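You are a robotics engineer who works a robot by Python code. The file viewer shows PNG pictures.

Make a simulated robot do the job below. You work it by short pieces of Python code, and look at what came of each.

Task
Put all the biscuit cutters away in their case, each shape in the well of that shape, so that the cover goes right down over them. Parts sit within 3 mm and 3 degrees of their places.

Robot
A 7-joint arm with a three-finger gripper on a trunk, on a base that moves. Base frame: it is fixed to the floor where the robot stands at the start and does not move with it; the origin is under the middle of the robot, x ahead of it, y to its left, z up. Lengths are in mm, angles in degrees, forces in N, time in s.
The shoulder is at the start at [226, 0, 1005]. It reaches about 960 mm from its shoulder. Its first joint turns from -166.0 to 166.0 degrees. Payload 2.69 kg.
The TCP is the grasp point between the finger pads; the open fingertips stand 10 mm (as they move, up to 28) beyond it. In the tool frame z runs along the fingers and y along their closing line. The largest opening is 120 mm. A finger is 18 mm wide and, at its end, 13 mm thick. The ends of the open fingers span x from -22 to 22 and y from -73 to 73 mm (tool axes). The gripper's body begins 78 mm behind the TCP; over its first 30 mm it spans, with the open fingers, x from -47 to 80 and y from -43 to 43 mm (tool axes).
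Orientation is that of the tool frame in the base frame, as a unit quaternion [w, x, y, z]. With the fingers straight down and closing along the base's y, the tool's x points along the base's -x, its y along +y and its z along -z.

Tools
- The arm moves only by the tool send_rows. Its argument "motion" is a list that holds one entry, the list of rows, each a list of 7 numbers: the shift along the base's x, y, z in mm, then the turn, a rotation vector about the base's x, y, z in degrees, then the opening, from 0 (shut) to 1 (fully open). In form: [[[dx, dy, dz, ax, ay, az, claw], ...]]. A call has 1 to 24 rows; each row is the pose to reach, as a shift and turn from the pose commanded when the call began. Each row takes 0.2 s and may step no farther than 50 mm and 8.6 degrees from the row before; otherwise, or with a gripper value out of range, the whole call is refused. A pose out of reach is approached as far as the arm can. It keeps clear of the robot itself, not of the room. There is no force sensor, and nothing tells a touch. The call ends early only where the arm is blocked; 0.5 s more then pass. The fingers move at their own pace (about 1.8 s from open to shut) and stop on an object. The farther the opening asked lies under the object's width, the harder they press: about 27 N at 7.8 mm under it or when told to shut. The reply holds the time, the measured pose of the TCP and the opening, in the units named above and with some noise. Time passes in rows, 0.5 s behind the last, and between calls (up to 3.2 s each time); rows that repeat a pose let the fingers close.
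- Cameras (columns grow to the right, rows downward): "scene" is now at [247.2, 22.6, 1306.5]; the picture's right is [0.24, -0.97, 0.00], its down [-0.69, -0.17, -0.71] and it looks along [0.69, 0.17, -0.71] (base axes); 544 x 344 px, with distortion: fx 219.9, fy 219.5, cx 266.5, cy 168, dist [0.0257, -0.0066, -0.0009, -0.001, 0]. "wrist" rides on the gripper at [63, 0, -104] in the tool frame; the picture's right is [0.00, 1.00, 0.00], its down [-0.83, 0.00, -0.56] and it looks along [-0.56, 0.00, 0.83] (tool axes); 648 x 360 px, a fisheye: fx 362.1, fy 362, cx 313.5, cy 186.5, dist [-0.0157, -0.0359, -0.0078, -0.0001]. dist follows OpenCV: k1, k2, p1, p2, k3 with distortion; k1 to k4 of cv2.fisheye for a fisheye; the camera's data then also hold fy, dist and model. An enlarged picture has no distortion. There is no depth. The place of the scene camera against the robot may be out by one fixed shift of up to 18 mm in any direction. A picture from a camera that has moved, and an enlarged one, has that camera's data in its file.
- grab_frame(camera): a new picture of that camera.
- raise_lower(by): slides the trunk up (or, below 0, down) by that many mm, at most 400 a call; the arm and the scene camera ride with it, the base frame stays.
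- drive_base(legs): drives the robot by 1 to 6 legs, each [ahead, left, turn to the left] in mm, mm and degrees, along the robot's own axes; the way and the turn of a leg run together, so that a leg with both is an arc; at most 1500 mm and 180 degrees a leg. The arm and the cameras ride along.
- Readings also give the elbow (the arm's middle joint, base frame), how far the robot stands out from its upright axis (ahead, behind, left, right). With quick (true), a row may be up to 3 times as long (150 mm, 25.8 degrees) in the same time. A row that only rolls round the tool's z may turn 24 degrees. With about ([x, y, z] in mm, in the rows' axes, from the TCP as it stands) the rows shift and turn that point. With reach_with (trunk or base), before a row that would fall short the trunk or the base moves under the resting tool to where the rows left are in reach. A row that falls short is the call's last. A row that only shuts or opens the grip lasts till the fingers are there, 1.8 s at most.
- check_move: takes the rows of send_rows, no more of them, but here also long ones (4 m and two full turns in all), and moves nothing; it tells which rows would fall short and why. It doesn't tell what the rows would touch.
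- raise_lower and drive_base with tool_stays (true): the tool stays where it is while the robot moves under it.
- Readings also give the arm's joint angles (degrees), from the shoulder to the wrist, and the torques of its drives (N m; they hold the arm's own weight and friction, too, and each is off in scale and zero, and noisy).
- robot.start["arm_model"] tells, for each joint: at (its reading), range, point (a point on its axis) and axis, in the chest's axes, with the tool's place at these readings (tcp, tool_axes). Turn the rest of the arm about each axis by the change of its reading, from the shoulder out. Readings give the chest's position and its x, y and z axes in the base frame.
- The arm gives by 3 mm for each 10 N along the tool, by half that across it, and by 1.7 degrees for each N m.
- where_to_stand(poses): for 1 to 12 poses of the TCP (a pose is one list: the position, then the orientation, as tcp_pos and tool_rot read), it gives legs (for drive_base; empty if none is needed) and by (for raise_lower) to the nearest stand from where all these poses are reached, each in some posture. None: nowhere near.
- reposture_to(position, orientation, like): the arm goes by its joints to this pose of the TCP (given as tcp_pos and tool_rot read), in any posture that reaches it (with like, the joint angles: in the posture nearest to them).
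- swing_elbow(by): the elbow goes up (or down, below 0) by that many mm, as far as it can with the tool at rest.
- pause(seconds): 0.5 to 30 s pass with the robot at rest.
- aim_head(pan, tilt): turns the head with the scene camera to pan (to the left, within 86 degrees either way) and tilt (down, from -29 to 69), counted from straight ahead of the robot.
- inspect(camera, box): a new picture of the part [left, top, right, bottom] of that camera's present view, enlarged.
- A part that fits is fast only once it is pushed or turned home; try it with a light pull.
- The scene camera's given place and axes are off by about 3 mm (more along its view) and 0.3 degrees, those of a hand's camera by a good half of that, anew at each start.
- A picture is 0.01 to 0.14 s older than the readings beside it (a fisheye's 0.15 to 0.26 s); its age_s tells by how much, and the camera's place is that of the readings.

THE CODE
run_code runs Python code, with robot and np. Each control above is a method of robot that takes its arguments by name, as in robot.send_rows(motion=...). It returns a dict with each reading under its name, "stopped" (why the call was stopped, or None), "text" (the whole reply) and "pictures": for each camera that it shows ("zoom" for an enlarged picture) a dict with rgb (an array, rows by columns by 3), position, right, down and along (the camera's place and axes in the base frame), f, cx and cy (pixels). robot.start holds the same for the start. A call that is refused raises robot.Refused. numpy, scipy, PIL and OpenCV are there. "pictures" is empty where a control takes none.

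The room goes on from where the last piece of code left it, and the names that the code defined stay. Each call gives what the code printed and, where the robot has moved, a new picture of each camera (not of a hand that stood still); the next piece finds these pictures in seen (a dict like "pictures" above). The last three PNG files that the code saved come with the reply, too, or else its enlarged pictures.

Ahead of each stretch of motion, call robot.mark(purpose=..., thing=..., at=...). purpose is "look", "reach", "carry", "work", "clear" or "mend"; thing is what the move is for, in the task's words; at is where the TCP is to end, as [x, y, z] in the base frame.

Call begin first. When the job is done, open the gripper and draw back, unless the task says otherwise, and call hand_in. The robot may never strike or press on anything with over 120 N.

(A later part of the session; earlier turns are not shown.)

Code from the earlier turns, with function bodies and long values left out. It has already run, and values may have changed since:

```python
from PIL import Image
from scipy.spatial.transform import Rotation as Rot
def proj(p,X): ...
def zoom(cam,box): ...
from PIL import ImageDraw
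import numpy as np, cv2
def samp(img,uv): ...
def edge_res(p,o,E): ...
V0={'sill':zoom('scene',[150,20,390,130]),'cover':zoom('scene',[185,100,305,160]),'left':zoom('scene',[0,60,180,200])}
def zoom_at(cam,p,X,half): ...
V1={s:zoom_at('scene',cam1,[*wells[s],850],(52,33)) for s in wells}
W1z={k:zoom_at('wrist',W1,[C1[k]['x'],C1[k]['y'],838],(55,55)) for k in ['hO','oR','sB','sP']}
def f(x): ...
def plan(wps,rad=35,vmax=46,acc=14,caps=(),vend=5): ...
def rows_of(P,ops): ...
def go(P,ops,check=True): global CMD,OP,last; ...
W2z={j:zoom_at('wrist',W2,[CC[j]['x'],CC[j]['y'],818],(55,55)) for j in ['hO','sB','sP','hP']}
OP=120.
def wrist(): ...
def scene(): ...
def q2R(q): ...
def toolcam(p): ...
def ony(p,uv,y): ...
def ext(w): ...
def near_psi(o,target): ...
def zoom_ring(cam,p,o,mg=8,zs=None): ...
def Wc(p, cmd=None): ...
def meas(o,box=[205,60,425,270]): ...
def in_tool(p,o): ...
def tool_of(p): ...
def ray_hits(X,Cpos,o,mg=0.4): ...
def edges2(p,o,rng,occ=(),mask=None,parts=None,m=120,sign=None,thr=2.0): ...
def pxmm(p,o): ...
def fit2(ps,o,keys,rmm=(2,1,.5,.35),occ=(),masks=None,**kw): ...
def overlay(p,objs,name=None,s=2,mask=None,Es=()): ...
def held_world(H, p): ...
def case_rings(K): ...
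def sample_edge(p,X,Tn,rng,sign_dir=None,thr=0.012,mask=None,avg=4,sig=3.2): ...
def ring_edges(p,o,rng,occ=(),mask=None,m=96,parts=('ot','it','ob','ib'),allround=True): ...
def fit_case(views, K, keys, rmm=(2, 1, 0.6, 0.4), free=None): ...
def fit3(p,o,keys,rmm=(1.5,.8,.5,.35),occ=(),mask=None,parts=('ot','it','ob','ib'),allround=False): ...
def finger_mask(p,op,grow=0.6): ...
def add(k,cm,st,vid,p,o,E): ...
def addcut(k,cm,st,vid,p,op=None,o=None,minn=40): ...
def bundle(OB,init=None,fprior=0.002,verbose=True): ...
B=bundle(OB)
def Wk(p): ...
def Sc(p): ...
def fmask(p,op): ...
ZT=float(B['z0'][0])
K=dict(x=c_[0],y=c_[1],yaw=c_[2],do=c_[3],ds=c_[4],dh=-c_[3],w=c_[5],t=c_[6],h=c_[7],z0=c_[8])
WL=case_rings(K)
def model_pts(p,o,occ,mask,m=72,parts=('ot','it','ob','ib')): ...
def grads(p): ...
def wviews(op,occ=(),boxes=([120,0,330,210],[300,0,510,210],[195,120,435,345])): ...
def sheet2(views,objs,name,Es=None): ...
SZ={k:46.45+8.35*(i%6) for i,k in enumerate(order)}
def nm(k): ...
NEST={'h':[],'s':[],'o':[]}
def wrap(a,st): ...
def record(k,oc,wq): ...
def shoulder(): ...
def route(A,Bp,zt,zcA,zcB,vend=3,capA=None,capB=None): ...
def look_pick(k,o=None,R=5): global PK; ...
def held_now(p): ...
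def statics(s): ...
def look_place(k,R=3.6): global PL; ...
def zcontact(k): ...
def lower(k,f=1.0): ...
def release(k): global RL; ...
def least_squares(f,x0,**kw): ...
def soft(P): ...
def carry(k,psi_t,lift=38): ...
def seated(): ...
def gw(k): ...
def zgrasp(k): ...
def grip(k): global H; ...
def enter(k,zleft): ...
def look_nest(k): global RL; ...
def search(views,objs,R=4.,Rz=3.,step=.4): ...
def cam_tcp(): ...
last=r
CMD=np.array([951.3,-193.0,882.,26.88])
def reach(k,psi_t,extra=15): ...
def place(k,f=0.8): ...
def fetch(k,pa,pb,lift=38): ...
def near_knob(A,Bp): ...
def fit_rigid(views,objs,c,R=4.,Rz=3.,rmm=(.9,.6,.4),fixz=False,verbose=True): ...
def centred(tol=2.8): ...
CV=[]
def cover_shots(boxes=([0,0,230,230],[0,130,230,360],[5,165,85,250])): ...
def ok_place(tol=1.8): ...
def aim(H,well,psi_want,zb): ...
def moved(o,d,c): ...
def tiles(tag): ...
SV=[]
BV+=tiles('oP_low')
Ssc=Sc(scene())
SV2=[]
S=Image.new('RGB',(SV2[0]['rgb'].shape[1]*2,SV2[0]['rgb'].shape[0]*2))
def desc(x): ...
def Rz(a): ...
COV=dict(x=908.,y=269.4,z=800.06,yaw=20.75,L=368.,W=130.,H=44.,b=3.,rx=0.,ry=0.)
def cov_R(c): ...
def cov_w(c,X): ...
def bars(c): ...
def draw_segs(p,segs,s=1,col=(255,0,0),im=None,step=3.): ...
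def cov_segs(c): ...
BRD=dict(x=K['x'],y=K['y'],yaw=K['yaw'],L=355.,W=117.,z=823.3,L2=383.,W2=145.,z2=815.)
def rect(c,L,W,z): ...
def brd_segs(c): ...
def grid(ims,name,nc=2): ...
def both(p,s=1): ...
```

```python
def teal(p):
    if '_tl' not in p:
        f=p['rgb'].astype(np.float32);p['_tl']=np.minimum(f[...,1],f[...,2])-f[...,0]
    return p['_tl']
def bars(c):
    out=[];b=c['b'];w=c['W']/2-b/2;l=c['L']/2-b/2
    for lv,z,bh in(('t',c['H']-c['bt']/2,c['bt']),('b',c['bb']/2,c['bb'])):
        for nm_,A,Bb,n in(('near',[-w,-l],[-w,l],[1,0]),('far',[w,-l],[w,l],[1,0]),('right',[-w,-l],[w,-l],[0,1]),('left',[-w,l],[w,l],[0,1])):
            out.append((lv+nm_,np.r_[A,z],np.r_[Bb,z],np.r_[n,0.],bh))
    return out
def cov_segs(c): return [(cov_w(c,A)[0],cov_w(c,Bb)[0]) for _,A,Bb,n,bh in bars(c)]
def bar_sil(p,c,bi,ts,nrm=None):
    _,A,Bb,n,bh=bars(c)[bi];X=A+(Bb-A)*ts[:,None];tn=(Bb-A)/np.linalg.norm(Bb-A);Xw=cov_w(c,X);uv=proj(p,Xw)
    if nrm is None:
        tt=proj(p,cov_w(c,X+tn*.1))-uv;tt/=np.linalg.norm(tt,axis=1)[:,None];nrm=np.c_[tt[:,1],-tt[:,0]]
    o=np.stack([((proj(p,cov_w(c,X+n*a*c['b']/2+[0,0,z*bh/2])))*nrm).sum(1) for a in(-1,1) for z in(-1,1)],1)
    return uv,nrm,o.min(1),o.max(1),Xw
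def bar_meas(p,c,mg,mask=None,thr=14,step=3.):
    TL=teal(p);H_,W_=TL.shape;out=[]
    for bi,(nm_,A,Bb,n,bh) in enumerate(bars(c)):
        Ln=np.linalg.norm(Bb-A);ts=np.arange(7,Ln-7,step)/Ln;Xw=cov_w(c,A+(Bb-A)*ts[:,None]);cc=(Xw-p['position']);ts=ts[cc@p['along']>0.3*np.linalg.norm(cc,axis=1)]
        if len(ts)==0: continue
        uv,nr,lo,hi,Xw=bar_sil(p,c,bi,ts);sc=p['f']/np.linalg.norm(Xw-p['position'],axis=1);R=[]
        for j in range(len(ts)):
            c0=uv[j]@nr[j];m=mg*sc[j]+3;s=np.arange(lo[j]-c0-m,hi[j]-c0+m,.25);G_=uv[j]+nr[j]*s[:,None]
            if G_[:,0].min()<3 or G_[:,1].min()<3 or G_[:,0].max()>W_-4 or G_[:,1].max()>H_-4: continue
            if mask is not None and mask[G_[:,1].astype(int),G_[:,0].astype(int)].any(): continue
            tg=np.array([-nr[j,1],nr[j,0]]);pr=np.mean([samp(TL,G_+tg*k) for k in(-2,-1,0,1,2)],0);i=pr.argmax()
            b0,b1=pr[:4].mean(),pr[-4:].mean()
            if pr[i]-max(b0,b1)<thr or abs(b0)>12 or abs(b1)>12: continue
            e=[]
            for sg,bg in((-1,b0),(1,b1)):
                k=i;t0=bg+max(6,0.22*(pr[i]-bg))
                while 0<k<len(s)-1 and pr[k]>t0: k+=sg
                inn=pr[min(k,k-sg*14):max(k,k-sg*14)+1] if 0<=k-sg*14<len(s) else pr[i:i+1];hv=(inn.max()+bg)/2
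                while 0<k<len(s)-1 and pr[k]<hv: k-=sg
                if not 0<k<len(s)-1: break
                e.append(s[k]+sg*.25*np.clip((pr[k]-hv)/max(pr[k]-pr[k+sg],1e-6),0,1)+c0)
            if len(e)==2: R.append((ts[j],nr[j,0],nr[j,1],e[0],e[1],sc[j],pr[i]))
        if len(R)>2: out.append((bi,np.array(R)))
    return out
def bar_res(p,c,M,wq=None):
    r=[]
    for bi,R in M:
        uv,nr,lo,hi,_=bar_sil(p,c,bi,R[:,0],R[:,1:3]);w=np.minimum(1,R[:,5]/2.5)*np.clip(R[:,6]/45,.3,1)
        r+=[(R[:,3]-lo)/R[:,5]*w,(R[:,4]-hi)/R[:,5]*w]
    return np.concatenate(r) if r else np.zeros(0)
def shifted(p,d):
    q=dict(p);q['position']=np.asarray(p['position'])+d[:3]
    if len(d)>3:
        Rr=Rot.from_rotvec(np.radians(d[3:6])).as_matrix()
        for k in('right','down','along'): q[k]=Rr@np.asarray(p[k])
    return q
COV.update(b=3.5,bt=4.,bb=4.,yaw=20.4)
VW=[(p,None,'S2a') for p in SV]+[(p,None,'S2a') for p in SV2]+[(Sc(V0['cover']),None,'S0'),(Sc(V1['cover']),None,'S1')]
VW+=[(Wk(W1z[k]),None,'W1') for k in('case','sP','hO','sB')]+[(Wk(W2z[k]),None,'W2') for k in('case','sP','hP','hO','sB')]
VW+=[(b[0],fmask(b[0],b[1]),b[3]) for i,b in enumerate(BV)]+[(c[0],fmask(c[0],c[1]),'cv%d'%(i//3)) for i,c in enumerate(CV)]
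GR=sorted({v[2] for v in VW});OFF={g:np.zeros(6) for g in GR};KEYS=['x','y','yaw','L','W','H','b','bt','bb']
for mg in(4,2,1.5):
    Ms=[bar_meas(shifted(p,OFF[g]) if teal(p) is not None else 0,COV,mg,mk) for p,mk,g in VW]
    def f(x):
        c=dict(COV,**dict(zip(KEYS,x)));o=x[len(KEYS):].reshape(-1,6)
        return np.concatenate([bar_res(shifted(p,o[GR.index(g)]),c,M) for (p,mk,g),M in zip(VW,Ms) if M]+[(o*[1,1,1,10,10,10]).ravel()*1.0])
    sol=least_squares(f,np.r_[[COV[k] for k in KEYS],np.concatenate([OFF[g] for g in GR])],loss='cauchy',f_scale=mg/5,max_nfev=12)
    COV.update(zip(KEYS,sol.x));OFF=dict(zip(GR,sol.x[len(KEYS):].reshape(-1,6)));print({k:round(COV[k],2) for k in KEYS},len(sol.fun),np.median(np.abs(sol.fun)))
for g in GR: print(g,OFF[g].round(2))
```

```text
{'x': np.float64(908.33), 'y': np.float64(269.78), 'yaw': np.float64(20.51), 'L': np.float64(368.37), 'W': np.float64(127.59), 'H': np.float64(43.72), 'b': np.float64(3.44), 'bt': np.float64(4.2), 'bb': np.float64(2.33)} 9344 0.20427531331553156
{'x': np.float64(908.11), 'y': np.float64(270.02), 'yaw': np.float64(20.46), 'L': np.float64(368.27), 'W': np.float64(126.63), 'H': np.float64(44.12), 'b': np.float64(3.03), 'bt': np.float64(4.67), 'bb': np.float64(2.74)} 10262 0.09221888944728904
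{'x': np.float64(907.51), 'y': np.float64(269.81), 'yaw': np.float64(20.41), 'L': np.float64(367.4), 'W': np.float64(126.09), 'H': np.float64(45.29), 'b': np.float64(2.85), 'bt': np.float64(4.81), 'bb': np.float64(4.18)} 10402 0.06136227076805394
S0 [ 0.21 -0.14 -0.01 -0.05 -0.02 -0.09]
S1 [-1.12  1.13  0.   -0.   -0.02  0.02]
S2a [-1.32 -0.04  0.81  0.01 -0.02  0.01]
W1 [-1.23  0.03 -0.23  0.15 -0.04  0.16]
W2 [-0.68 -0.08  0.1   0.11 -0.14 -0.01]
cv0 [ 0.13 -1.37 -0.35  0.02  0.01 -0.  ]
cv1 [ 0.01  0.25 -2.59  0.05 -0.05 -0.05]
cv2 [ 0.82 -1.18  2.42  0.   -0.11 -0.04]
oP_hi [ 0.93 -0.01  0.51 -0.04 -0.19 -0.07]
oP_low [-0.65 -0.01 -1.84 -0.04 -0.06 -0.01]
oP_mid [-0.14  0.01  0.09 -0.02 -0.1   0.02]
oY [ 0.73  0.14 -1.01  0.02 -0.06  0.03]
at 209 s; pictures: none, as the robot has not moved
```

```python
for mg in(1.5,1.2):
    Ms=[bar_meas(shifted(p,OFF[g]),COV,mg,mk) for p,mk,g in VW]
    sol=least_squares(f,np.r_[[COV[k] for k in KEYS],np.concatenate([OFF[g] for g in GR])],loss='cauchy',f_scale=.25,max_nfev=25,x_scale='jac')
    COV.update(zip(KEYS,map(float,sol.x)));OFF=dict(zip(GR,sol.x[len(KEYS):].reshape(-1,6)));print({k:round(COV[k],2) for k in KEYS},len(sol.fun),np.median(np.abs(sol.fun)))
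for g in GR: print(g,OFF[g].round(2))
import collections
acc=collections.defaultdict(list)
for (p,mk,g),M in zip(VW,Ms):
    for bi,R in M:
        uv,nr,lo,hi,_=bar_sil(shifted(p,OFF[g]),COV,bi,R[:,0],R[:,1:3]);acc[(bars(COV)[bi][0],g[0])]+=list(np.c_[(R[:,3]-lo)/R[:,5],(R[:,4]-hi)/R[:,5]])
for k in sorted(acc): print(k,len(acc[k]),np.median(acc[k],0).round(2))
def cov_edges(c):
    out=[]
    for _,A,Bb,n,bh in bars(c):
        for a in(-1,1):
            for z in(-1,1): o=n*a*c['b']/2+[0,0,z*bh/2];out.append((cov_w(c,A+o)[0],cov_w(c,Bb+o)[0]))
    return out
grid([draw_segs(shifted(VW[i][0],OFF[VW[i][2]]),cov_edges(COV),s,step=6) for i,s in((4,1.5),(9,1.5),(27,1.25),(28,1.25))],'a.png')
```

```text
{'x': 907.58, 'y': 269.46, 'yaw': 20.39, 'L': 367.01, 'W': 125.85, 'H': 45.49, 'b': 2.79, 'bt': 4.85, 'bb': 4.39} 10304 0.0549722114579278
{'x': 907.62, 'y': 269.36, 'yaw': 20.39, 'L': 366.98, 'W': 125.84, 'H': 45.5, 'b': 2.79, 'bt': 4.85, 'bb': 4.4} 10352 0.05503596316538446
S0 [ 1.09 -0.12 -0.03 -0.06 -0.01 -0.1 ]
S1 [-0.61  1.05 -0.06 -0.01  0.    0.01]
S2a [-0.85 -0.03  0.68  0.01  0.   -0.  ]
W1 [-0.65  0.02 -0.18  0.11 -0.01  0.12]
W2 [-0.11 -0.06  0.03  0.08 -0.12 -0.06]
cv0 [ 0.6  -2.17 -0.11  0.02  0.07  0.  ]
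cv1 [ 0.17  0.17 -2.37  0.04 -0.02 -0.08]
cv2 [ 1.12 -1.48  2.56 -0.   -0.08 -0.06]
oP_hi [ 1.18 -0.18  0.79 -0.07 -0.14 -0.1 ]
oP_low [-0.51  0.03 -1.7  -0.04 -0.03 -0.  ]
oP_mid [ 0.    0.05  0.34 -0.02 -0.05  0.01]
oY [ 0.87  0.11 -0.77  0.02 -0.01  0.03]
('bfar', 'S') 239 [ 0.05 -2.8 ]
('bfar', 'W') 134 [ 0.1  -3.45]
('bfar', 'c') 449 [ 0.1  -5.68]
('bfar', 'o') 387 [ 0.01 -6.39]
('bleft', 'S') 51 [ 2.61 -0.12]
('bleft', 'W') 8 [0.62 0.01]
('bleft', 'c') 23 [ 1.6  -0.18]
('bleft', 'o') 7 [ 3.3  -0.01]
('bnear', 'S') 378 [0.03 0.18]
('bnear', 'W') 107 [ 0.16 -0.73]
('bnear', 'c') 201 [-0.04  0.08]
('bnear', 'o') 360 [-0.06  0.12]
('bright', 'S') 79 [-0.02 -0.05]
('bright', 'W') 25 [ 0.07 -2.91]
('tfar', 'S') 494 [-0.03  0.05]
('tfar', 'W') 216 [-0.01  0.02]
('tfar', 'c') 404 [-0.02 -0.01]
('tfar', 'o') 341 [-0.02  0.04]
('tleft', 'S') 106 [ 0.36 -0.24]
('tleft', 'W') 39 [-0.12  0.12]
('tleft', 'c') 7 [-0.06  0.06]
('tnear', 'S') 456 [ 0.01 -0.05]
('tnear', 'W') 109 [ 0.26 -0.46]
('tnear', 'c') 207 [ 0.03 -0.04]
('tnear', 'o') 203 [ 0.04 -0.05]
('tright', 'S') 84 [ 0.15 -0.02]
('tright', 'W') 26 [ 0.09 -1.78]
at 209 s; pictures: a.png
```

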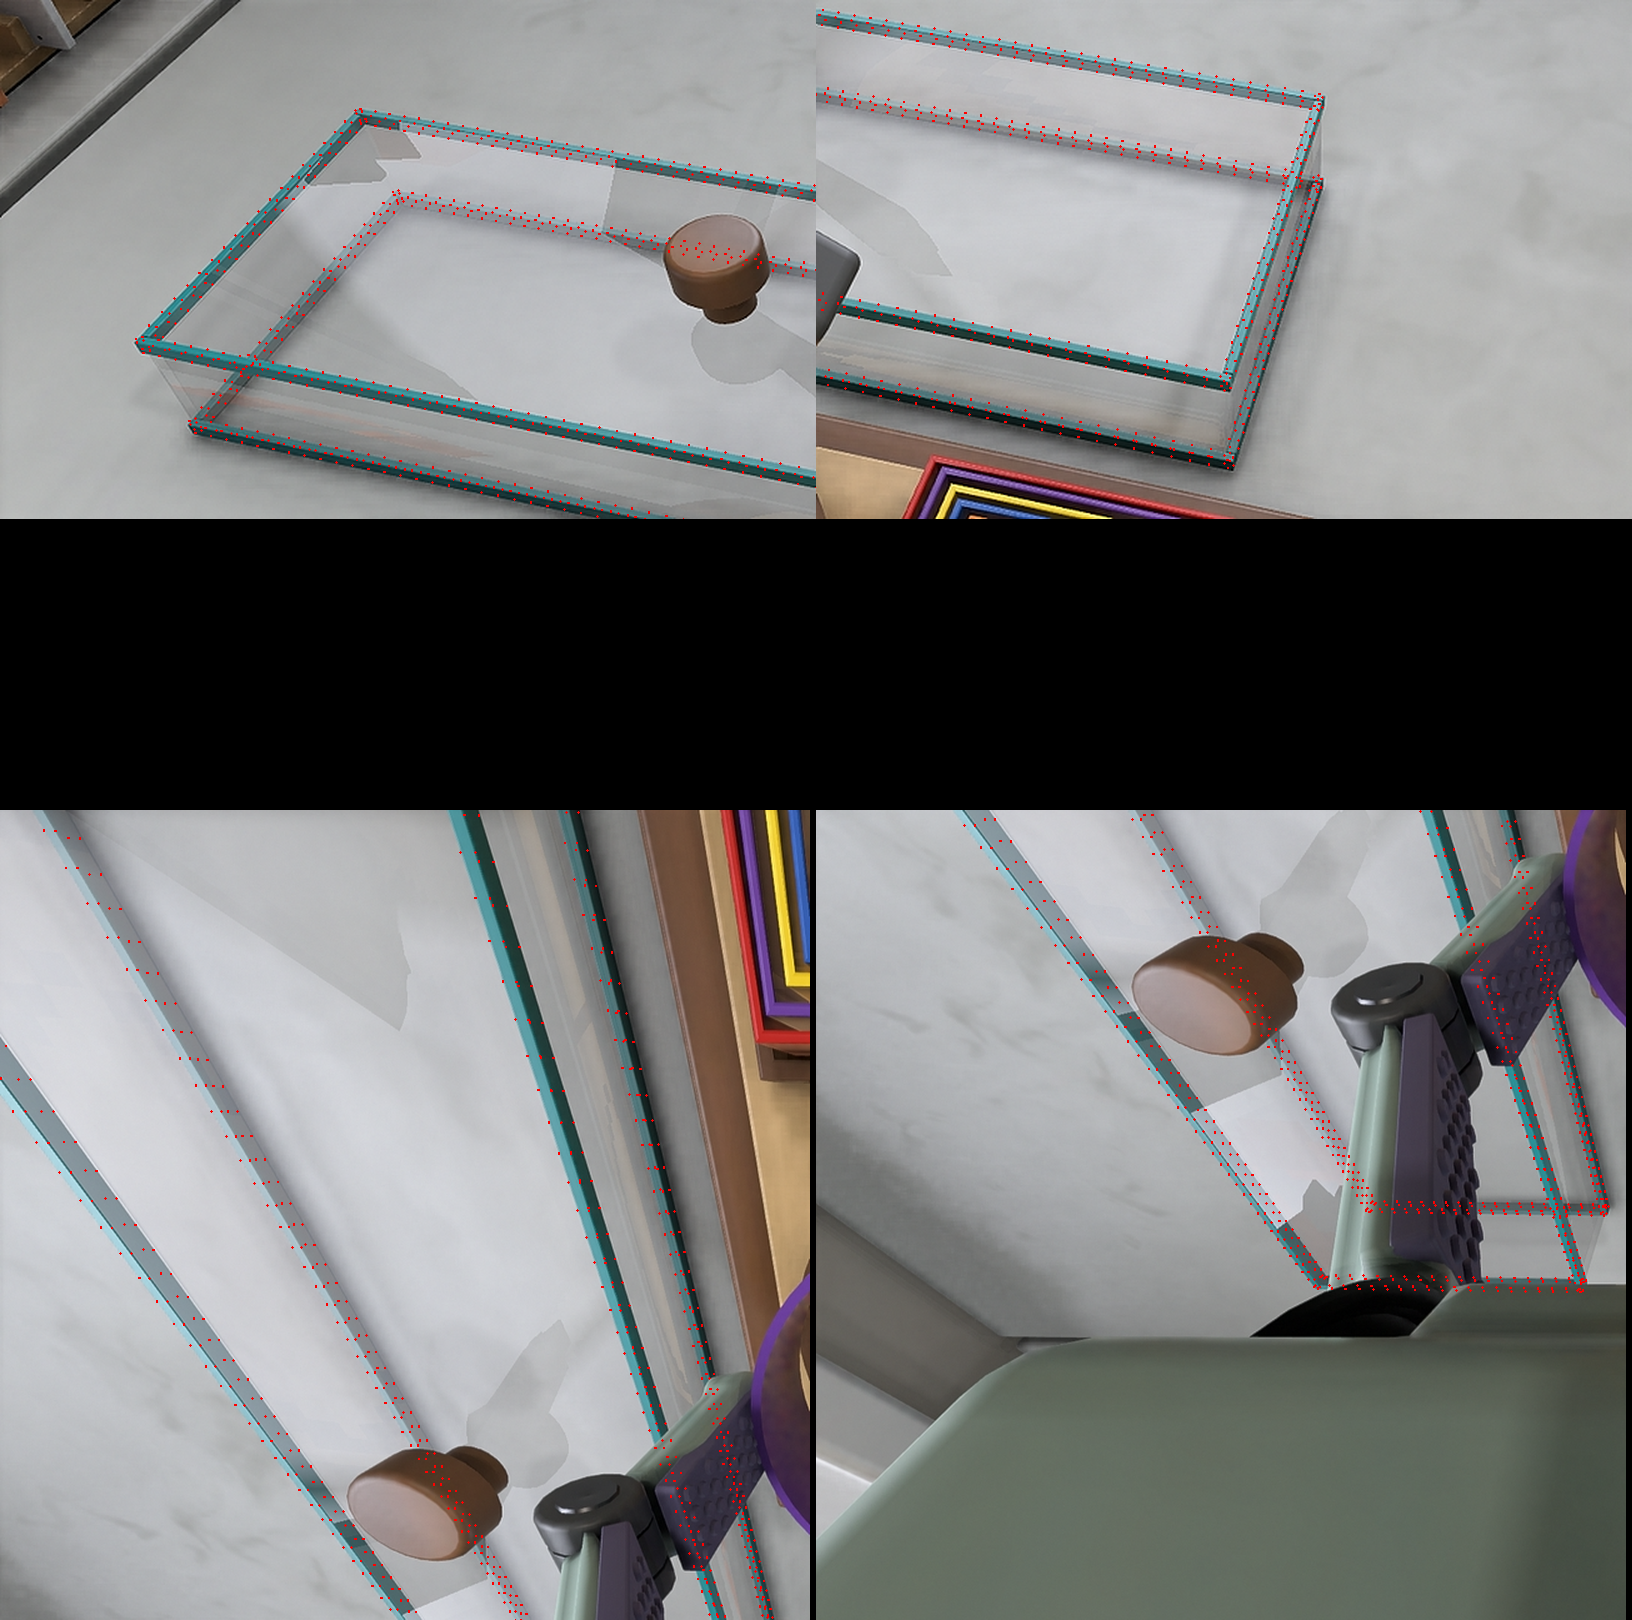

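```python
Zs=[]
for X,hf in(([0,0,0],0),):
    pass
cs=rect(dict(BRD,x=K['x']+1.2,y=K['y']-3.3),358,116,823.3);Ssc=Sc(scene())
ZC=[Sc(zoom_at('scene',Ssc,X,(24,15))) for X in (cs[0],cs[1],cs[3],(cs[0]+cs[3])/2)]
ZC+=[Sc(zoom_at('scene',Ssc,[908,269,862],(24,15)))]
grid([Image.fromarray(p['rgb']).resize((816,519),Image.LANCZOS) for p in ZC],'a.png')
ZW=[Wk(zoom('wrist',b_)) for b_ in([140,0,230,90],[410,0,500,90],[160,180,250,270],[380,180,470,270])]
grid([Image.fromarray(p['rgb']) for p in ZW],'b.png')
```

```text
at 209 s; pictures: a.png, b.png
```

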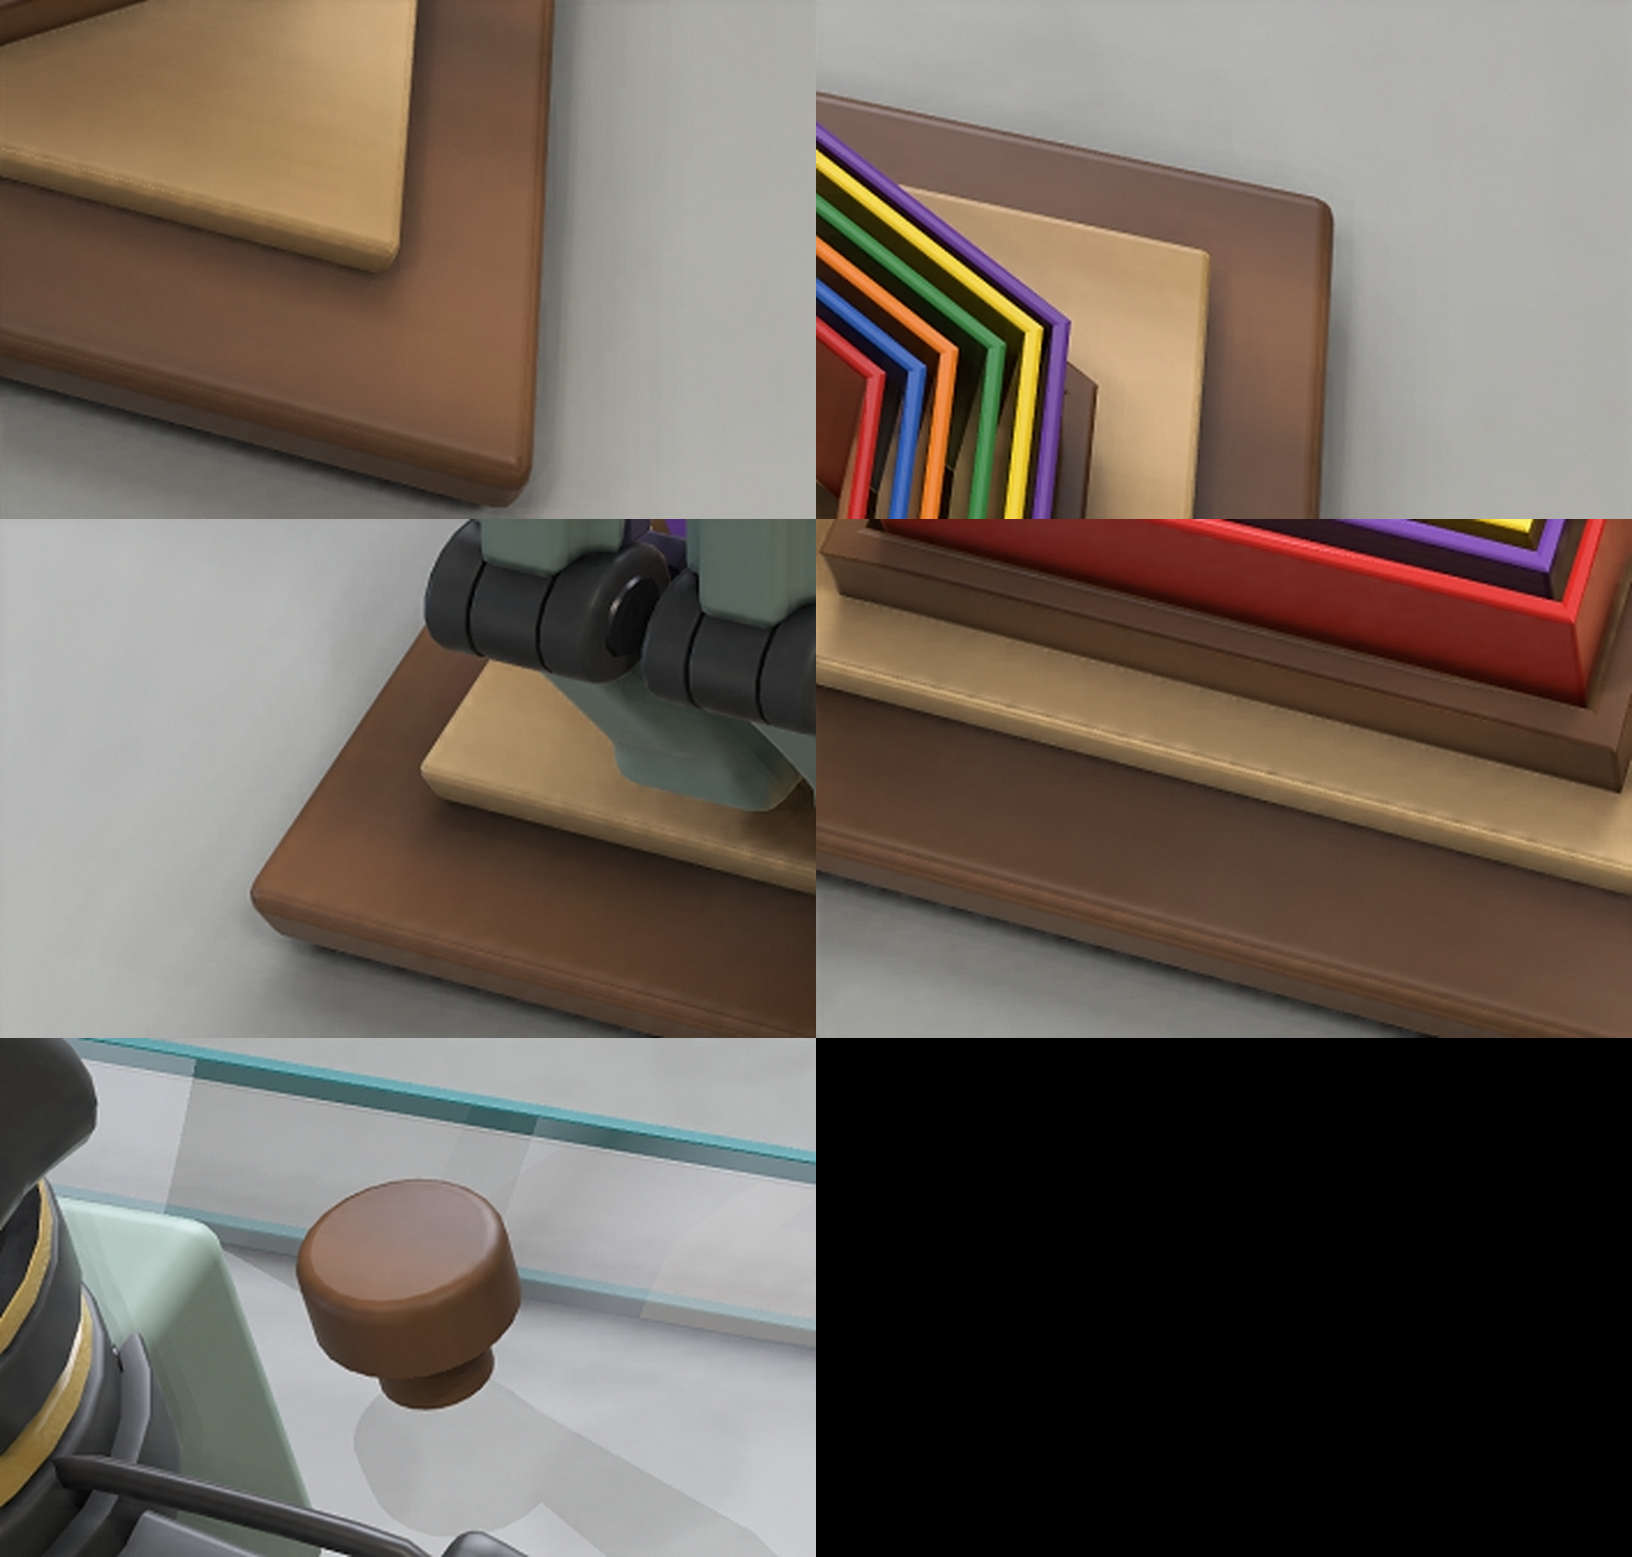

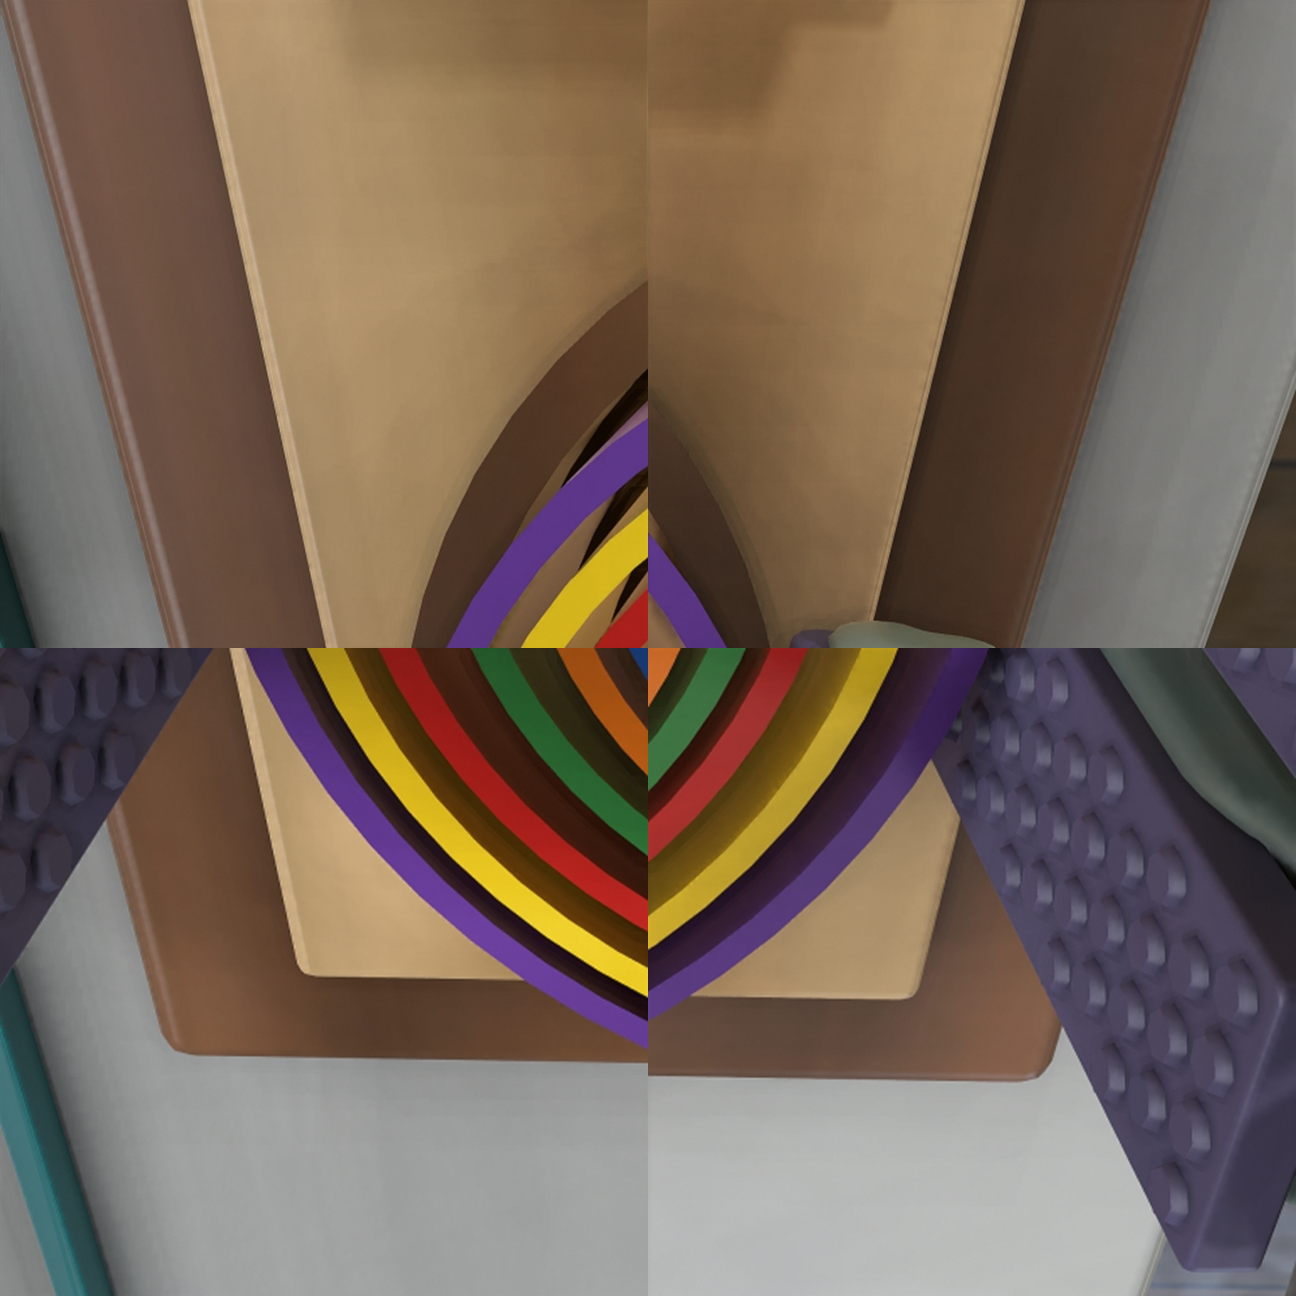

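```python
BRD.update(x=K['x']+1.2,y=K['y']-3.3,L=357.,W=116.,z=823.3,L2=392.,W2=151.,z2=815.,r=1.2,r2=2.5)
SIDES=[('near',[-1,0],[0,1]),('far',[1,0],[0,1]),('right',[0,-1],[1,0]),('left',[0,1],[1,0])]
def box_sil(p,c,lv,si,ts,nrm=None):
    L,W,zt,zb,r=(c['L'],c['W'],c['z'],c['z2']+c.get('gap',0),c['r']) if lv==0 else (c['L2'],c['W2'],c['z2'],ZT,c['r2'])
    _,n,tn=SIDES[si];R_=Rz(c['yaw']);hs=np.array([W/2,L/2]);n3=R_@np.r_[n,0];t3=R_@np.r_[tn,0]
    X=np.array([c['x'],c['y'],0])+n3*(np.abs(n)@hs-r)+t3*(np.abs(tn)@hs)*ts[:,None]
    Xt=X+[0,0,zt-r];Xb=X+[0,0,zb+r];out=(np.asarray(p['position'])-X[0])@n3>r;Xc=Xb if out else Xt
    v=Xc-p['position'];m=np.cross(v,t3);m/=np.linalg.norm(m,axis=1)[:,None];ref=n3+[0,0,-1 if out else 1];m*=np.sign(m@ref)[:,None]
    return Xc+m*r,t3
def box_meas(p,c,rg,mask=None,occ=(),lvs=(0,1),step=3.,avoid=None):
    out=[]
    for lv in lvs:
        for si in range(4):
            hl=(c['L'] if si<2 else c['W'])/2;ts=np.arange(-hl+5,hl-5,step)/hl;X,t3=box_sil(p,c,lv,si,ts);v=X-p['position'];ok=v@p['along']>0.3*np.linalg.norm(v,axis=1)
            for o in occ: ok&=~ray_hits(X,np.asarray(p['position']),o,2.)
            if ok.sum()<3: continue
            ts,X=ts[ok],X[ok];uv=proj(p,X);ins=(uv>0).all(1)&(uv<p['rgb'].shape[1::-1]).all(1)
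            if ins.sum()<3: continue
            sc=p['f']/np.linalg.norm(X-p['position'],axis=1);i,e,n,g=sample_edge(p,X,np.tile(t3,(len(X),1)),max(1.5,rg*np.median(sc[ins])),mask=mask,thr=.03)
            if avoid is not None and len(i): k_=~avoid(p,e);i,e,n,g=i[k_],e[k_],n[k_],g[k_]
            if len(i)>2: out.append((lv,si,ts[i],e,n,sc[i]))
    return out
def box_res(p,c,M):
    r=[((proj(p,box_sil(p,c,lv,si,ts)[0])-e)*n).sum(1)/sc*np.minimum(1,sc/2.5)*(1 if lv==0 else .6) for lv,si,ts,e,n,sc in M]
    return np.concatenate(r) if r else np.zeros(0)
ALL=[WL[s] for s in WL]+[o for s in NEST for o in NEST[s]];OUT=[WL[s] for s in WL]+[NEST[s][-1] for s in NEST]
VB=[(p,None,'S2a',OUT) for p in (SV[0],SV[1],SV2[0],SV2[1],*ZC[:4])]+[(Sc(V0[k]),None,'S0',OUT[:3]) for k in('o','s','h')]+[(Sc(V1[k]),None,'S1',OUT[:3]) for k in('o','s','h')]
VB+=[(Wk(W1z['case']),fmask(Wk(W1z['case']),120),'W1',OUT[:3]),(Wk(W2z['case']),fmask(Wk(W2z['case']),120),'W2',OUT[:3])]
VB+=[(b[0],fmask(b[0],b[1]),b[3],OUT) for b in BV if b[3] in('oY','oP_low')]+[(p,fmask(p,last['gripper_width']),'oP_low',OUT) for p in ZW]
G2=sorted({v[2] for v in VB});O2={g:OFF[g].copy() for g in G2};K2=['x','y','yaw','L','W','z2','L2','W2','r','r2']
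for p,_,_,_ in VB: sample_edge(p,np.zeros((1,3)),np.ones((1,3)),2)
for rg in(4,2.5,1.2,.8,.6):
    Mb=[box_meas(shifted(p,O2[g]),BRD,rg,mk,occ) for p,mk,g,occ in VB];Er=[]
    for p,mk,g,occ in VB:
        q=shifted(p,O2[g]);E=[]
        objs=OUT[:3] if len(occ)==3 else [o for o in ALL if o.get('k') not in('oP',)]
        for o in objs:
            if (np.array([o['x'],o['y'],o['z0']])-q['position'])@q['along']<30 or (o.get('k') and SZ[o['k']]<60): continue
            sc=pxmm(q,o);e_=ring_edges(q,o,max(1.5,min(rg,.8)*sc),[z for z in (occ if len(occ)==3 else ALL) if z is not o],mk,parts=('ot','it'))
            if e_: E.append((o,e_,sc))
        Er.append(E)
    def f2(x):
        c=dict(BRD,**dict(zip(K2,x)));o=x[len(K2):].reshape(-1,6);r=[]
        for (p,mk,g,occ),M,E in zip(VB,Mb,Er):
            q=shifted(p,o[G2.index(g)]);r.append(box_res(q,c,M));r+=[edge_res(q,o_,e_)/sc*min(1,sc/2.5)*.5 for o_,e_,sc in E]
        return np.concatenate(r+[(o*[.3,.3,.3,4,4,4]).ravel(),[(c['r']-1.2)*2,(c['r2']-2.5)*2]])
    sol=least_squares(f2,np.r_[[BRD[k] for k in K2],np.concatenate([O2[g] for g in G2])],loss='cauchy',f_scale=max(.15,rg/4),max_nfev=10,x_scale='jac')
    BRD.update(zip(K2,map(float,sol.x)));O2=dict(zip(G2,sol.x[len(K2):].reshape(-1,6)));print({k:round(BRD[k],2) for k in K2},len(sol.fun),np.median(np.abs(sol.fun)))
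for g in G2: print(g,O2[g].round(2))
acc=collections.defaultdict(list)
for (p,mk,g,occ),M in zip(VB,Mb):
    for m in M: acc[(m[0],SIDES[m[1]][0],g)]+=list(box_res(shifted(p,O2[g]),BRD,[m]))
for k in sorted(acc): print(k,len(acc[k]),np.median(acc[k]).round(2),np.std(acc[k]).round(2))
```

```text
{'x': 815.59, 'y': 65.32, 'yaw': 20.43, 'L': 355.65, 'W': 115.58, 'z2': 815.09, 'L2': 389.97, 'W2': 149.8, 'r': 1.06, 'r2': 2.36} 13164 0.07665960075721415
{'x': 815.48, 'y': 65.37, 'yaw': 20.43, 'L': 355.5, 'W': 115.68, 'z2': 815.05, 'L2': 389.73, 'W2': 150.01, 'r': 1.37, 'r2': 2.48} 13358 0.05637658949924455
{'x': 815.49, 'y': 65.45, 'yaw': 20.44, 'L': 355.81, 'W': 115.9, 'z2': 814.82, 'L2': 390.02, 'W2': 150.43, 'r': 1.73, 'r2': 2.65} 13375 0.054610257839221736
{'x': 815.5, 'y': 65.52, 'yaw': 20.44, 'L': 356.05, 'W': 116.08, 'z2': 814.77, 'L2': 390.27, 'W2': 150.63, 'r': 1.93, 'r2': 2.99} 13288 0.05119001991722912
{'x': 815.47, 'y': 65.53, 'yaw': 20.44, 'L': 356.12, 'W': 116.19, 'z2': 814.86, 'L2': 390.31, 'W2': 150.56, 'r': 1.98, 'r2': 3.1} 13235 0.04735472182143599
S0 [ 1.73 -2.55  0.12 -0.01  0.01  0.04]
S1 [-0.53  1.45 -0.11 -0.07  0.02  0.02]
S2a [-1.94  0.55 -0.63 -0.   -0.14  0.04]
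W1 [-7.19 -2.28  2.2   0.6  -0.53  0.28]
W2 [-0.51 -0.84  2.36  0.2   0.04  0.06]
oP_low [-1.86  1.89 -1.44 -0.9  -0.34  0.  ]
oY [ 0.86 -0.51 -0.32 -0.08  0.1   0.12]
(0, 'far', 'S0') 69 0.01 0.02
(0, 'far', 'S1') 88 0.01 0.02
(0, 'far', 'S2a') 96 0.03 0.04
(0, 'far', 'W1') 37 0.04 0.03
(0, 'far', 'W2') 43 0.07 0.03
(0, 'far', 'oP_low') 67 -0.29 0.25
(0, 'far', 'oY') 53 0.02 0.03
(0, 'left', 'S0') 36 0.15 0.08
(0, 'left', 'S1') 36 -0.01 0.05
(0, 'left', 'S2a') 21 -0.09 0.08
(0, 'left', 'W1') 36 0.02 0.03
(0, 'left', 'W2') 36 -0.38 0.03
(0, 'left', 'oP_low') 20 0.04 0.06
(0, 'left', 'oY') 12 -0.11 0.04
(0, 'near', 'S0') 233 0.04 0.04
(0, 'near', 'S1') 192 0.01 0.02
(0, 'near', 'S2a') 180 -0.11 0.04
(0, 'near', 'W1') 116 0.19 0.17
(0, 'near', 'W2') 101 0.14 0.16
(0, 'near', 'oP_low') 40 0.41 0.21
(0, 'near', 'oY') 18 0.02 0.02
(0, 'right', 'S0') 36 0.01 0.02
(0, 'right', 'S1') 36 0.01 0.03
(0, 'right', 'S2a') 50 -0.04 0.1
(0, 'right', 'W1') 13 -0.15 0.26
(0, 'right', 'W2') 5 0.07 0.03
(1, 'far', 'S0') 94 -0.0 0.05
(1, 'far', 'S1') 159 0.03 0.04
(1, 'far', 'S2a') 182 0.03 0.05
(1, 'far', 'W1') 57 -0.04 0.05
(1, 'far', 'W2') 86 -0.11 0.05
(1, 'far', 'oP_low') 56 -0.12 0.16
(1, 'far', 'oY') 41 -0.05 0.03
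(1, 'left', 'S0') 36 -0.13 0.02
(1, 'left', 'S1') 36 -0.02 0.02
(1, 'left', 'S2a') 45 -0.06 0.08
(1, 'left', 'W1') 21 -0.41 0.15
(1, 'left', 'W2') 36 0.08 0.05
(1, 'left', 'oP_low') 53 0.29 0.04
(1, 'left', 'oY') 34 0.02 0.05
(1, 'near', 'S0') 81 -0.27 0.27
(1, 'near', 'S1') 96 -0.28 0.06
(1, 'near', 'S2a') 48 0.13 0.16
(1, 'near', 'W1') 100 -0.3 0.18
(1, 'near', 'W2') 100 0.03 0.07
(1, 'near', 'oP_low') 42 0.23 0.18
(1, 'near', 'oY') 42 0.09 0.03
(1, 'right', 'S0') 36 0.04 0.02
(1, 'right', 'S1') 32 0.0 0.02
(1, 'right', 'S2a') 48 -0.03 0.02
(1, 'right', 'W1') 12 0.02 0.17
(1, 'right', 'W2') 7 0.01 0.01
at 209 s; pictures: none, as the robot has not moved
```

```python
for p in [b[0] for b in BV[18:24]]+ZW:
    tp=np.round(p['position'],2);print(tp,end=' ')
print()
# knob: brown silhouette against rounded head + stem
KN=dict(dx=0.,dy=0.,R=16.,zt=26.,hh=15.,rr=2.,rs=9.)
def knob_pts(c,kn):
    a=np.linspace(0,2*np.pi,72,endpoint=False);cs=np.c_[np.cos(a),np.sin(a)];P=[]
    for t in np.linspace(0,np.pi/2,5):
        r=kn['R']-kn['rr']+kn['rr']*np.cos(t);dz=kn['rr']*(1-np.sin(t))
        P+=[np.c_[cs*r,np.full(72,kn['zt']-dz)],np.c_[cs*r,np.full(72,kn['zt']-kn['hh']+dz)]]
    o=[kn['dx'],kn['dy'],c['H']]
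    return cov_w(c,np.concatenate(P)+o),cov_w(c,np.r_[np.c_[cs*kn['rs'],np.zeros(72)],np.c_[cs*kn['rs'],np.full(72,kn['zt']-kn['hh'])]]+o)
def knob_contour(p,c,mask=None):
    f=p['rgb'].astype(np.float32);br=(f[...,0]-f[...,2])/(f[...,0]+f[...,2]+10);m=(br>0.045).astype(np.uint8);m=cv2.morphologyEx(m,cv2.MORPH_CLOSE,np.ones((5,5),np.uint8))
    u,v=proj(p,cov_w(c,[0,0,c['H']+16]))[0]
    if not(0<u<m.shape[1] and 0<v<m.shape[0]): return None
    n,lab=cv2.connectedComponents(m);l=lab[int(v),int(u)]
    if l==0: return None
    C=max(cv2.findContours((lab==l).astype(np.uint8),cv2.RETR_EXTERNAL,cv2.CHAIN_APPROX_NONE)[0],key=len)[:,0].astype(float)
    C=C[(C>2).all(1)&(C<np.array(m.shape[::-1])-3).all(1)]
    return C[::3]
from scipy.spatial import ConvexHull
def knob_res(p,c,kn,C):
    ds=[]
    for P in knob_pts(c,kn):
        eq=ConvexHull(proj(p,P)).equations;ds.append((C@eq[:,:2].T+eq[:,2]).max(1))
    return np.minimum(*ds)/(p['f']/np.linalg.norm(cov_w(c,[0,0,60])[0]-p['position']))
KV=[]
for p,mk,g in VW+[(ZC[4],None,'S2a')]:
    q=shifted(p,OFF[g]);C=knob_contour(q,COV)
    if C is not None and 30<len(C)<600: KV.append((q,C,g))
print([(g,len(C)) for q,C,g in KV]);KK=list(KN)
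sol=least_squares(lambda x:np.concatenate([knob_res(q,COV,dict(zip(KK,x)),C) for q,C,g in KV]),[KN[k] for k in KK],loss='cauchy',f_scale=.4)
KN=dict(zip(KK,map(float,sol.x)));print({k:round(v,2) for k,v in KN.items()},np.median(np.abs(sol.fun)))
ims=[]
for q,C,g in KV[::max(1,len(KV)//6)][:6]:
    im=Image.fromarray(q['rgb']);d=ImageDraw.Draw(im)
    for P in knob_pts(COV,KN):
        uv=proj(q,P);hv=uv[ConvexHull(uv).vertices];d.line([tuple(x) for x in np.r_[hv,hv[:1]]],fill=(0,255,0))
    c_=C.mean(0);r_=np.abs(C-c_).max()*1.3;ims.append(im.crop((c_[0]-r_,c_[1]-r_,c_[0]+r_,c_[1]+r_)).resize((420,420),Image.LANCZOS))
grid(ims,'a.png',3)
```

```text
[794.67 121.91 962.58] [794.67 121.91 962.58] [794.67 121.91 962.58] [794.67 121.91 962.58] [794.67 121.91 962.58] [794.67 121.91 962.58] [794.67 121.91 962.58] [794.67 121.91 962.58] [794.67 121.91 962.58] [794.67 121.91 962.58] 
[('S2a', 68), ('S2a', 68), ('S2a', 69), ('S0', 44), ('S1', 45), ('W1', 43), ('W1', 178), ('W2', 45), ('W2', 135), ('oY', 108), ('oY', 171), ('oP_hi', 105), ('oP_hi', 113), ('oP_mid', 141), ('oP_mid', 167), ('oP_low', 106), ('oP_low', 176), ('cv0', 152), ('cv0', 147), ('cv0', 316), ('cv1', 148), ('cv1', 154), ('cv1', 394), ('cv2', 98), ('cv2', 104), ('cv2', 315), ('S2a', 146)]
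{'dx': -0.19, 'dy': -0.17, 'R': 15.81, 'zt': 27.63, 'hh': 14.91, 'rr': 2.12, 'rs': 8.79} 0.2982750561840358
at 209 s; pictures: a.png
```

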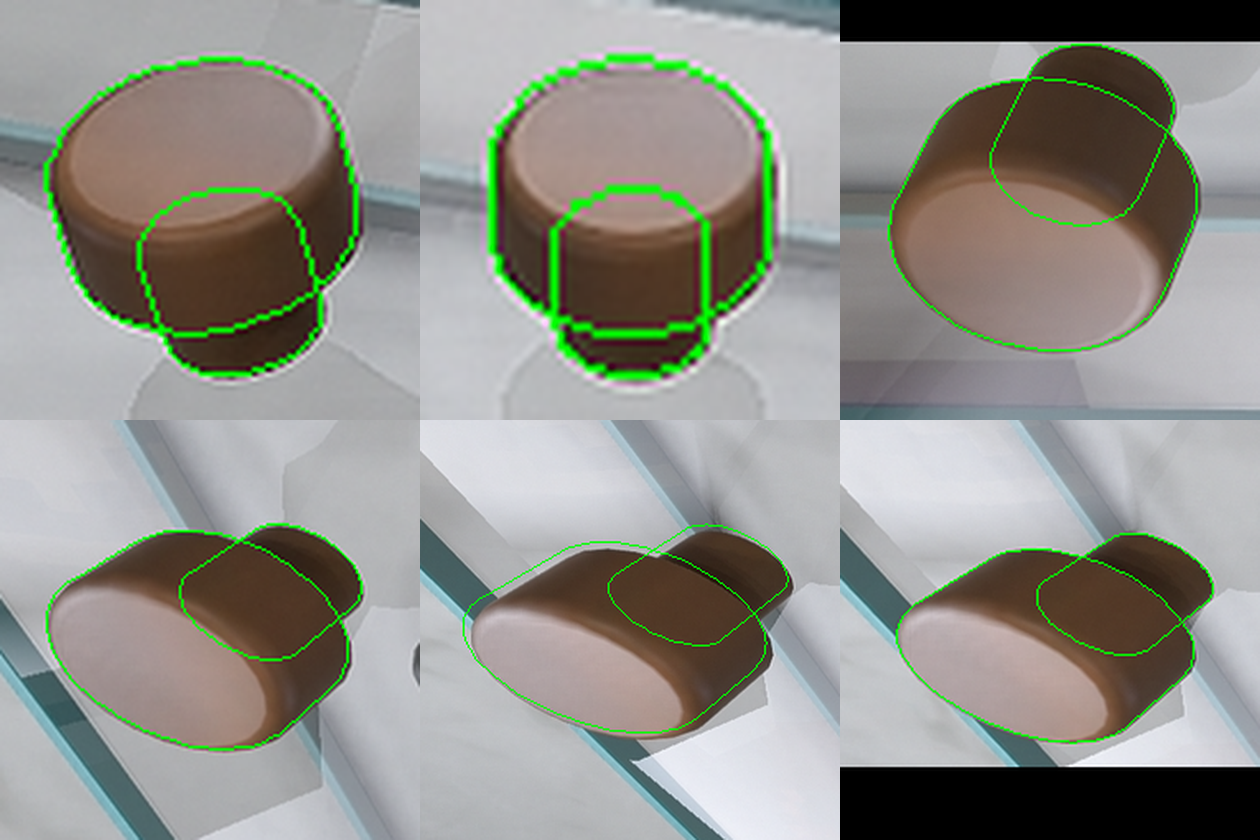

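```python
Bp=np.array([906.6,268.6,878.0,CMD[3]])
robot.mark(purpose='reach',thing='cover (by its knob)',at=[907.5,269.2,878.0])
P=route(CMD,Bp+[0,0,3,0],916,CMD[2]+26,906,vend=5);P[-1,2]-=3;P=soft(P);i0=np.argmax(P[:,2]>CMD[2]+28)
ops=np.where(np.arange(len(P))>i0,48.,OP)
print(np.c_[P.round(1),ops,np.linalg.norm(P[:,:2]-Bp[:2],axis=1).round(0)])
print(robot.check_move(motion=[rows_of(P,ops)])['text'])
```

```text
[[773.1 175.8 875.1 110.8  93.5 163. ]
 [776.2 178.  898.2 110.8  93.5 159. ]
 [804.3 197.5 913.9 110.8  48.  125. ]
 [843.3 224.6 916.  110.8  48.   77. ]
 [880.1 250.2 914.7 110.8  48.   32. ]
 [904.  266.8 909.6 110.8  48.    3. ]
 [906.6 268.6 893.6 110.8  48.    0. ]
 [906.6 268.6 881.  110.8  48.    0. ]
 [906.6 268.6 878.6 110.8  48.    0. ]
 [906.6 268.6 878.  110.8  48.    0. ]]
every row is in reach
at 209 s; pictures: scene, wrist
```

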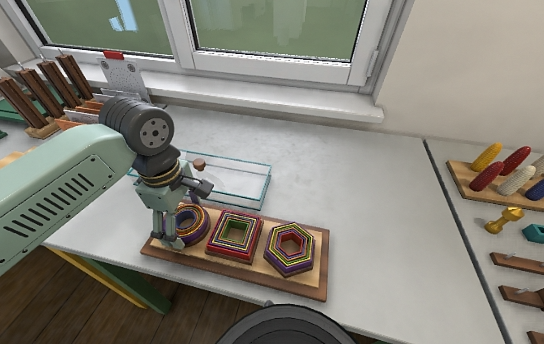

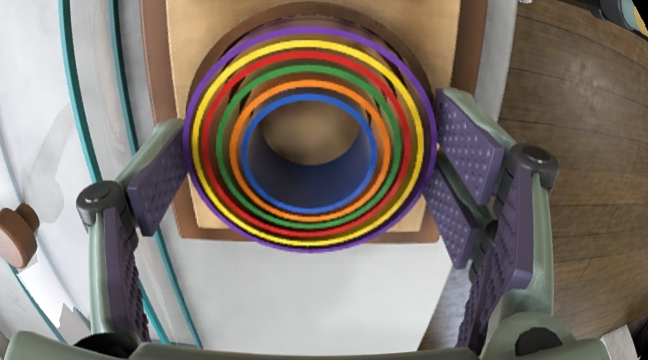

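```python
ops=np.where(np.arange(len(P))>i0,50.,OP);go(P,ops)
CBOX=([150,0,330,180],[300,0,480,180],[130,170,330,360],[300,170,500,360],[230,110,400,280])
def cviews(boxes=CBOX):
    out=[]
    for b_ in boxes:
        p=Wk(zoom('wrist',b_));teal(p);sample_edge(p,np.zeros((1,3)),np.ones((1,3)),2);out.append((p,fmask(p,last['gripper_width'])))
    return out
def fit_cover(vs,c,keys=('x','y','z','yaw','rx','ry'),mgs=(3,1.5,1.2),pri=None,knob=None):
    c=dict(c);keys=list(keys);x0=np.array([c[k] for k in keys]);pri=pri or {}
    for mg in mgs:
        Ms=[[m for m in bar_meas(p,c,mg,mk)] for p,mk in vs]
        def f(x):
            q=dict(c,**dict(zip(keys,x)));r=[bar_res(p,q,M) for (p,mk),M in zip(vs,Ms)]
            return np.concatenate(r+[(x-x0)*np.array([pri.get(k,.05) for k in keys])])
        sol=least_squares(f,[c[k] for k in keys],loss='cauchy',f_scale=max(.2,mg/6),x_scale='jac');c.update(zip(keys,map(float,sol.x)))
    sd=np.sqrt(np.diag(np.linalg.inv(sol.jac.T@sol.jac)))*.3;cnt=collections.Counter()
    for M in Ms:
        for bi,R in M: cnt[bars(c)[bi][0]]+=len(R)
    print('  cover',{k:round(c[k],2) for k in keys},'sd',sd.round(2),'n',len(sol.fun),'inl',int((np.abs(sol.fun)<.3).sum()),dict(cnt));fit_cover.Ms=Ms
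    return c
vs0=cviews();C0=fit_cover(vs0,COV)
def in_tool(c,p):
    tp,Rt=tool_of(p['raw']);return ((cov_w(c,[0,0,c['H']+KN['zt']])[0]-tp)@Rt).round(2)
print('knob top in tool',in_tool(C0,vs0[0][0]))
def show_c(vs,c,name,b=None):
    ims=[]
    for p,mk in vs:
        im=draw_segs(p,cov_edges(c),1,step=8);d=ImageDraw.Draw(im)
        for P_ in knob_pts(c,KN)[:1]:
            uv=proj(p,P_);hv=uv[ConvexHull(uv).vertices];d.line([tuple(x) for x in np.r_[hv,hv[:1]]],fill=(0,255,0))
        if b is not None: draw_segs(p,brd_segs(b),1,(0,255,255),im,step=5)
        ims.append(im)
    grid(ims,name,3 if len(ims)>4 else 2)
show_c(vs0,C0,'a.png')
```

```text
t 211.2 n 10 cmd [906.6 268.6 878.  110.8] tcp-cmd [ 1.7  1.  -1.1] w 49.6 q [-90.9, 104.3, 79.4, 102.9, 73.5, 96.7, 75.3] elbow z 1061.9 trunk 72.0
  cover {'x': 906.03, 'y': 269.82, 'z': 801.24, 'yaw': 20.3, 'rx': -0.11, 'ry': -0.07} sd [0.17 0.35 0.23 0.04 0.12 0.09] n 376 inl 209 {'tfar': 21, 'bfar': 49, 'bnear': 26, 'tleft': 44, 'bleft': 45}
knob top in tool [-0.34  0.88  5.22]
at 211 s; pictures: scene, wrist, a.png
```

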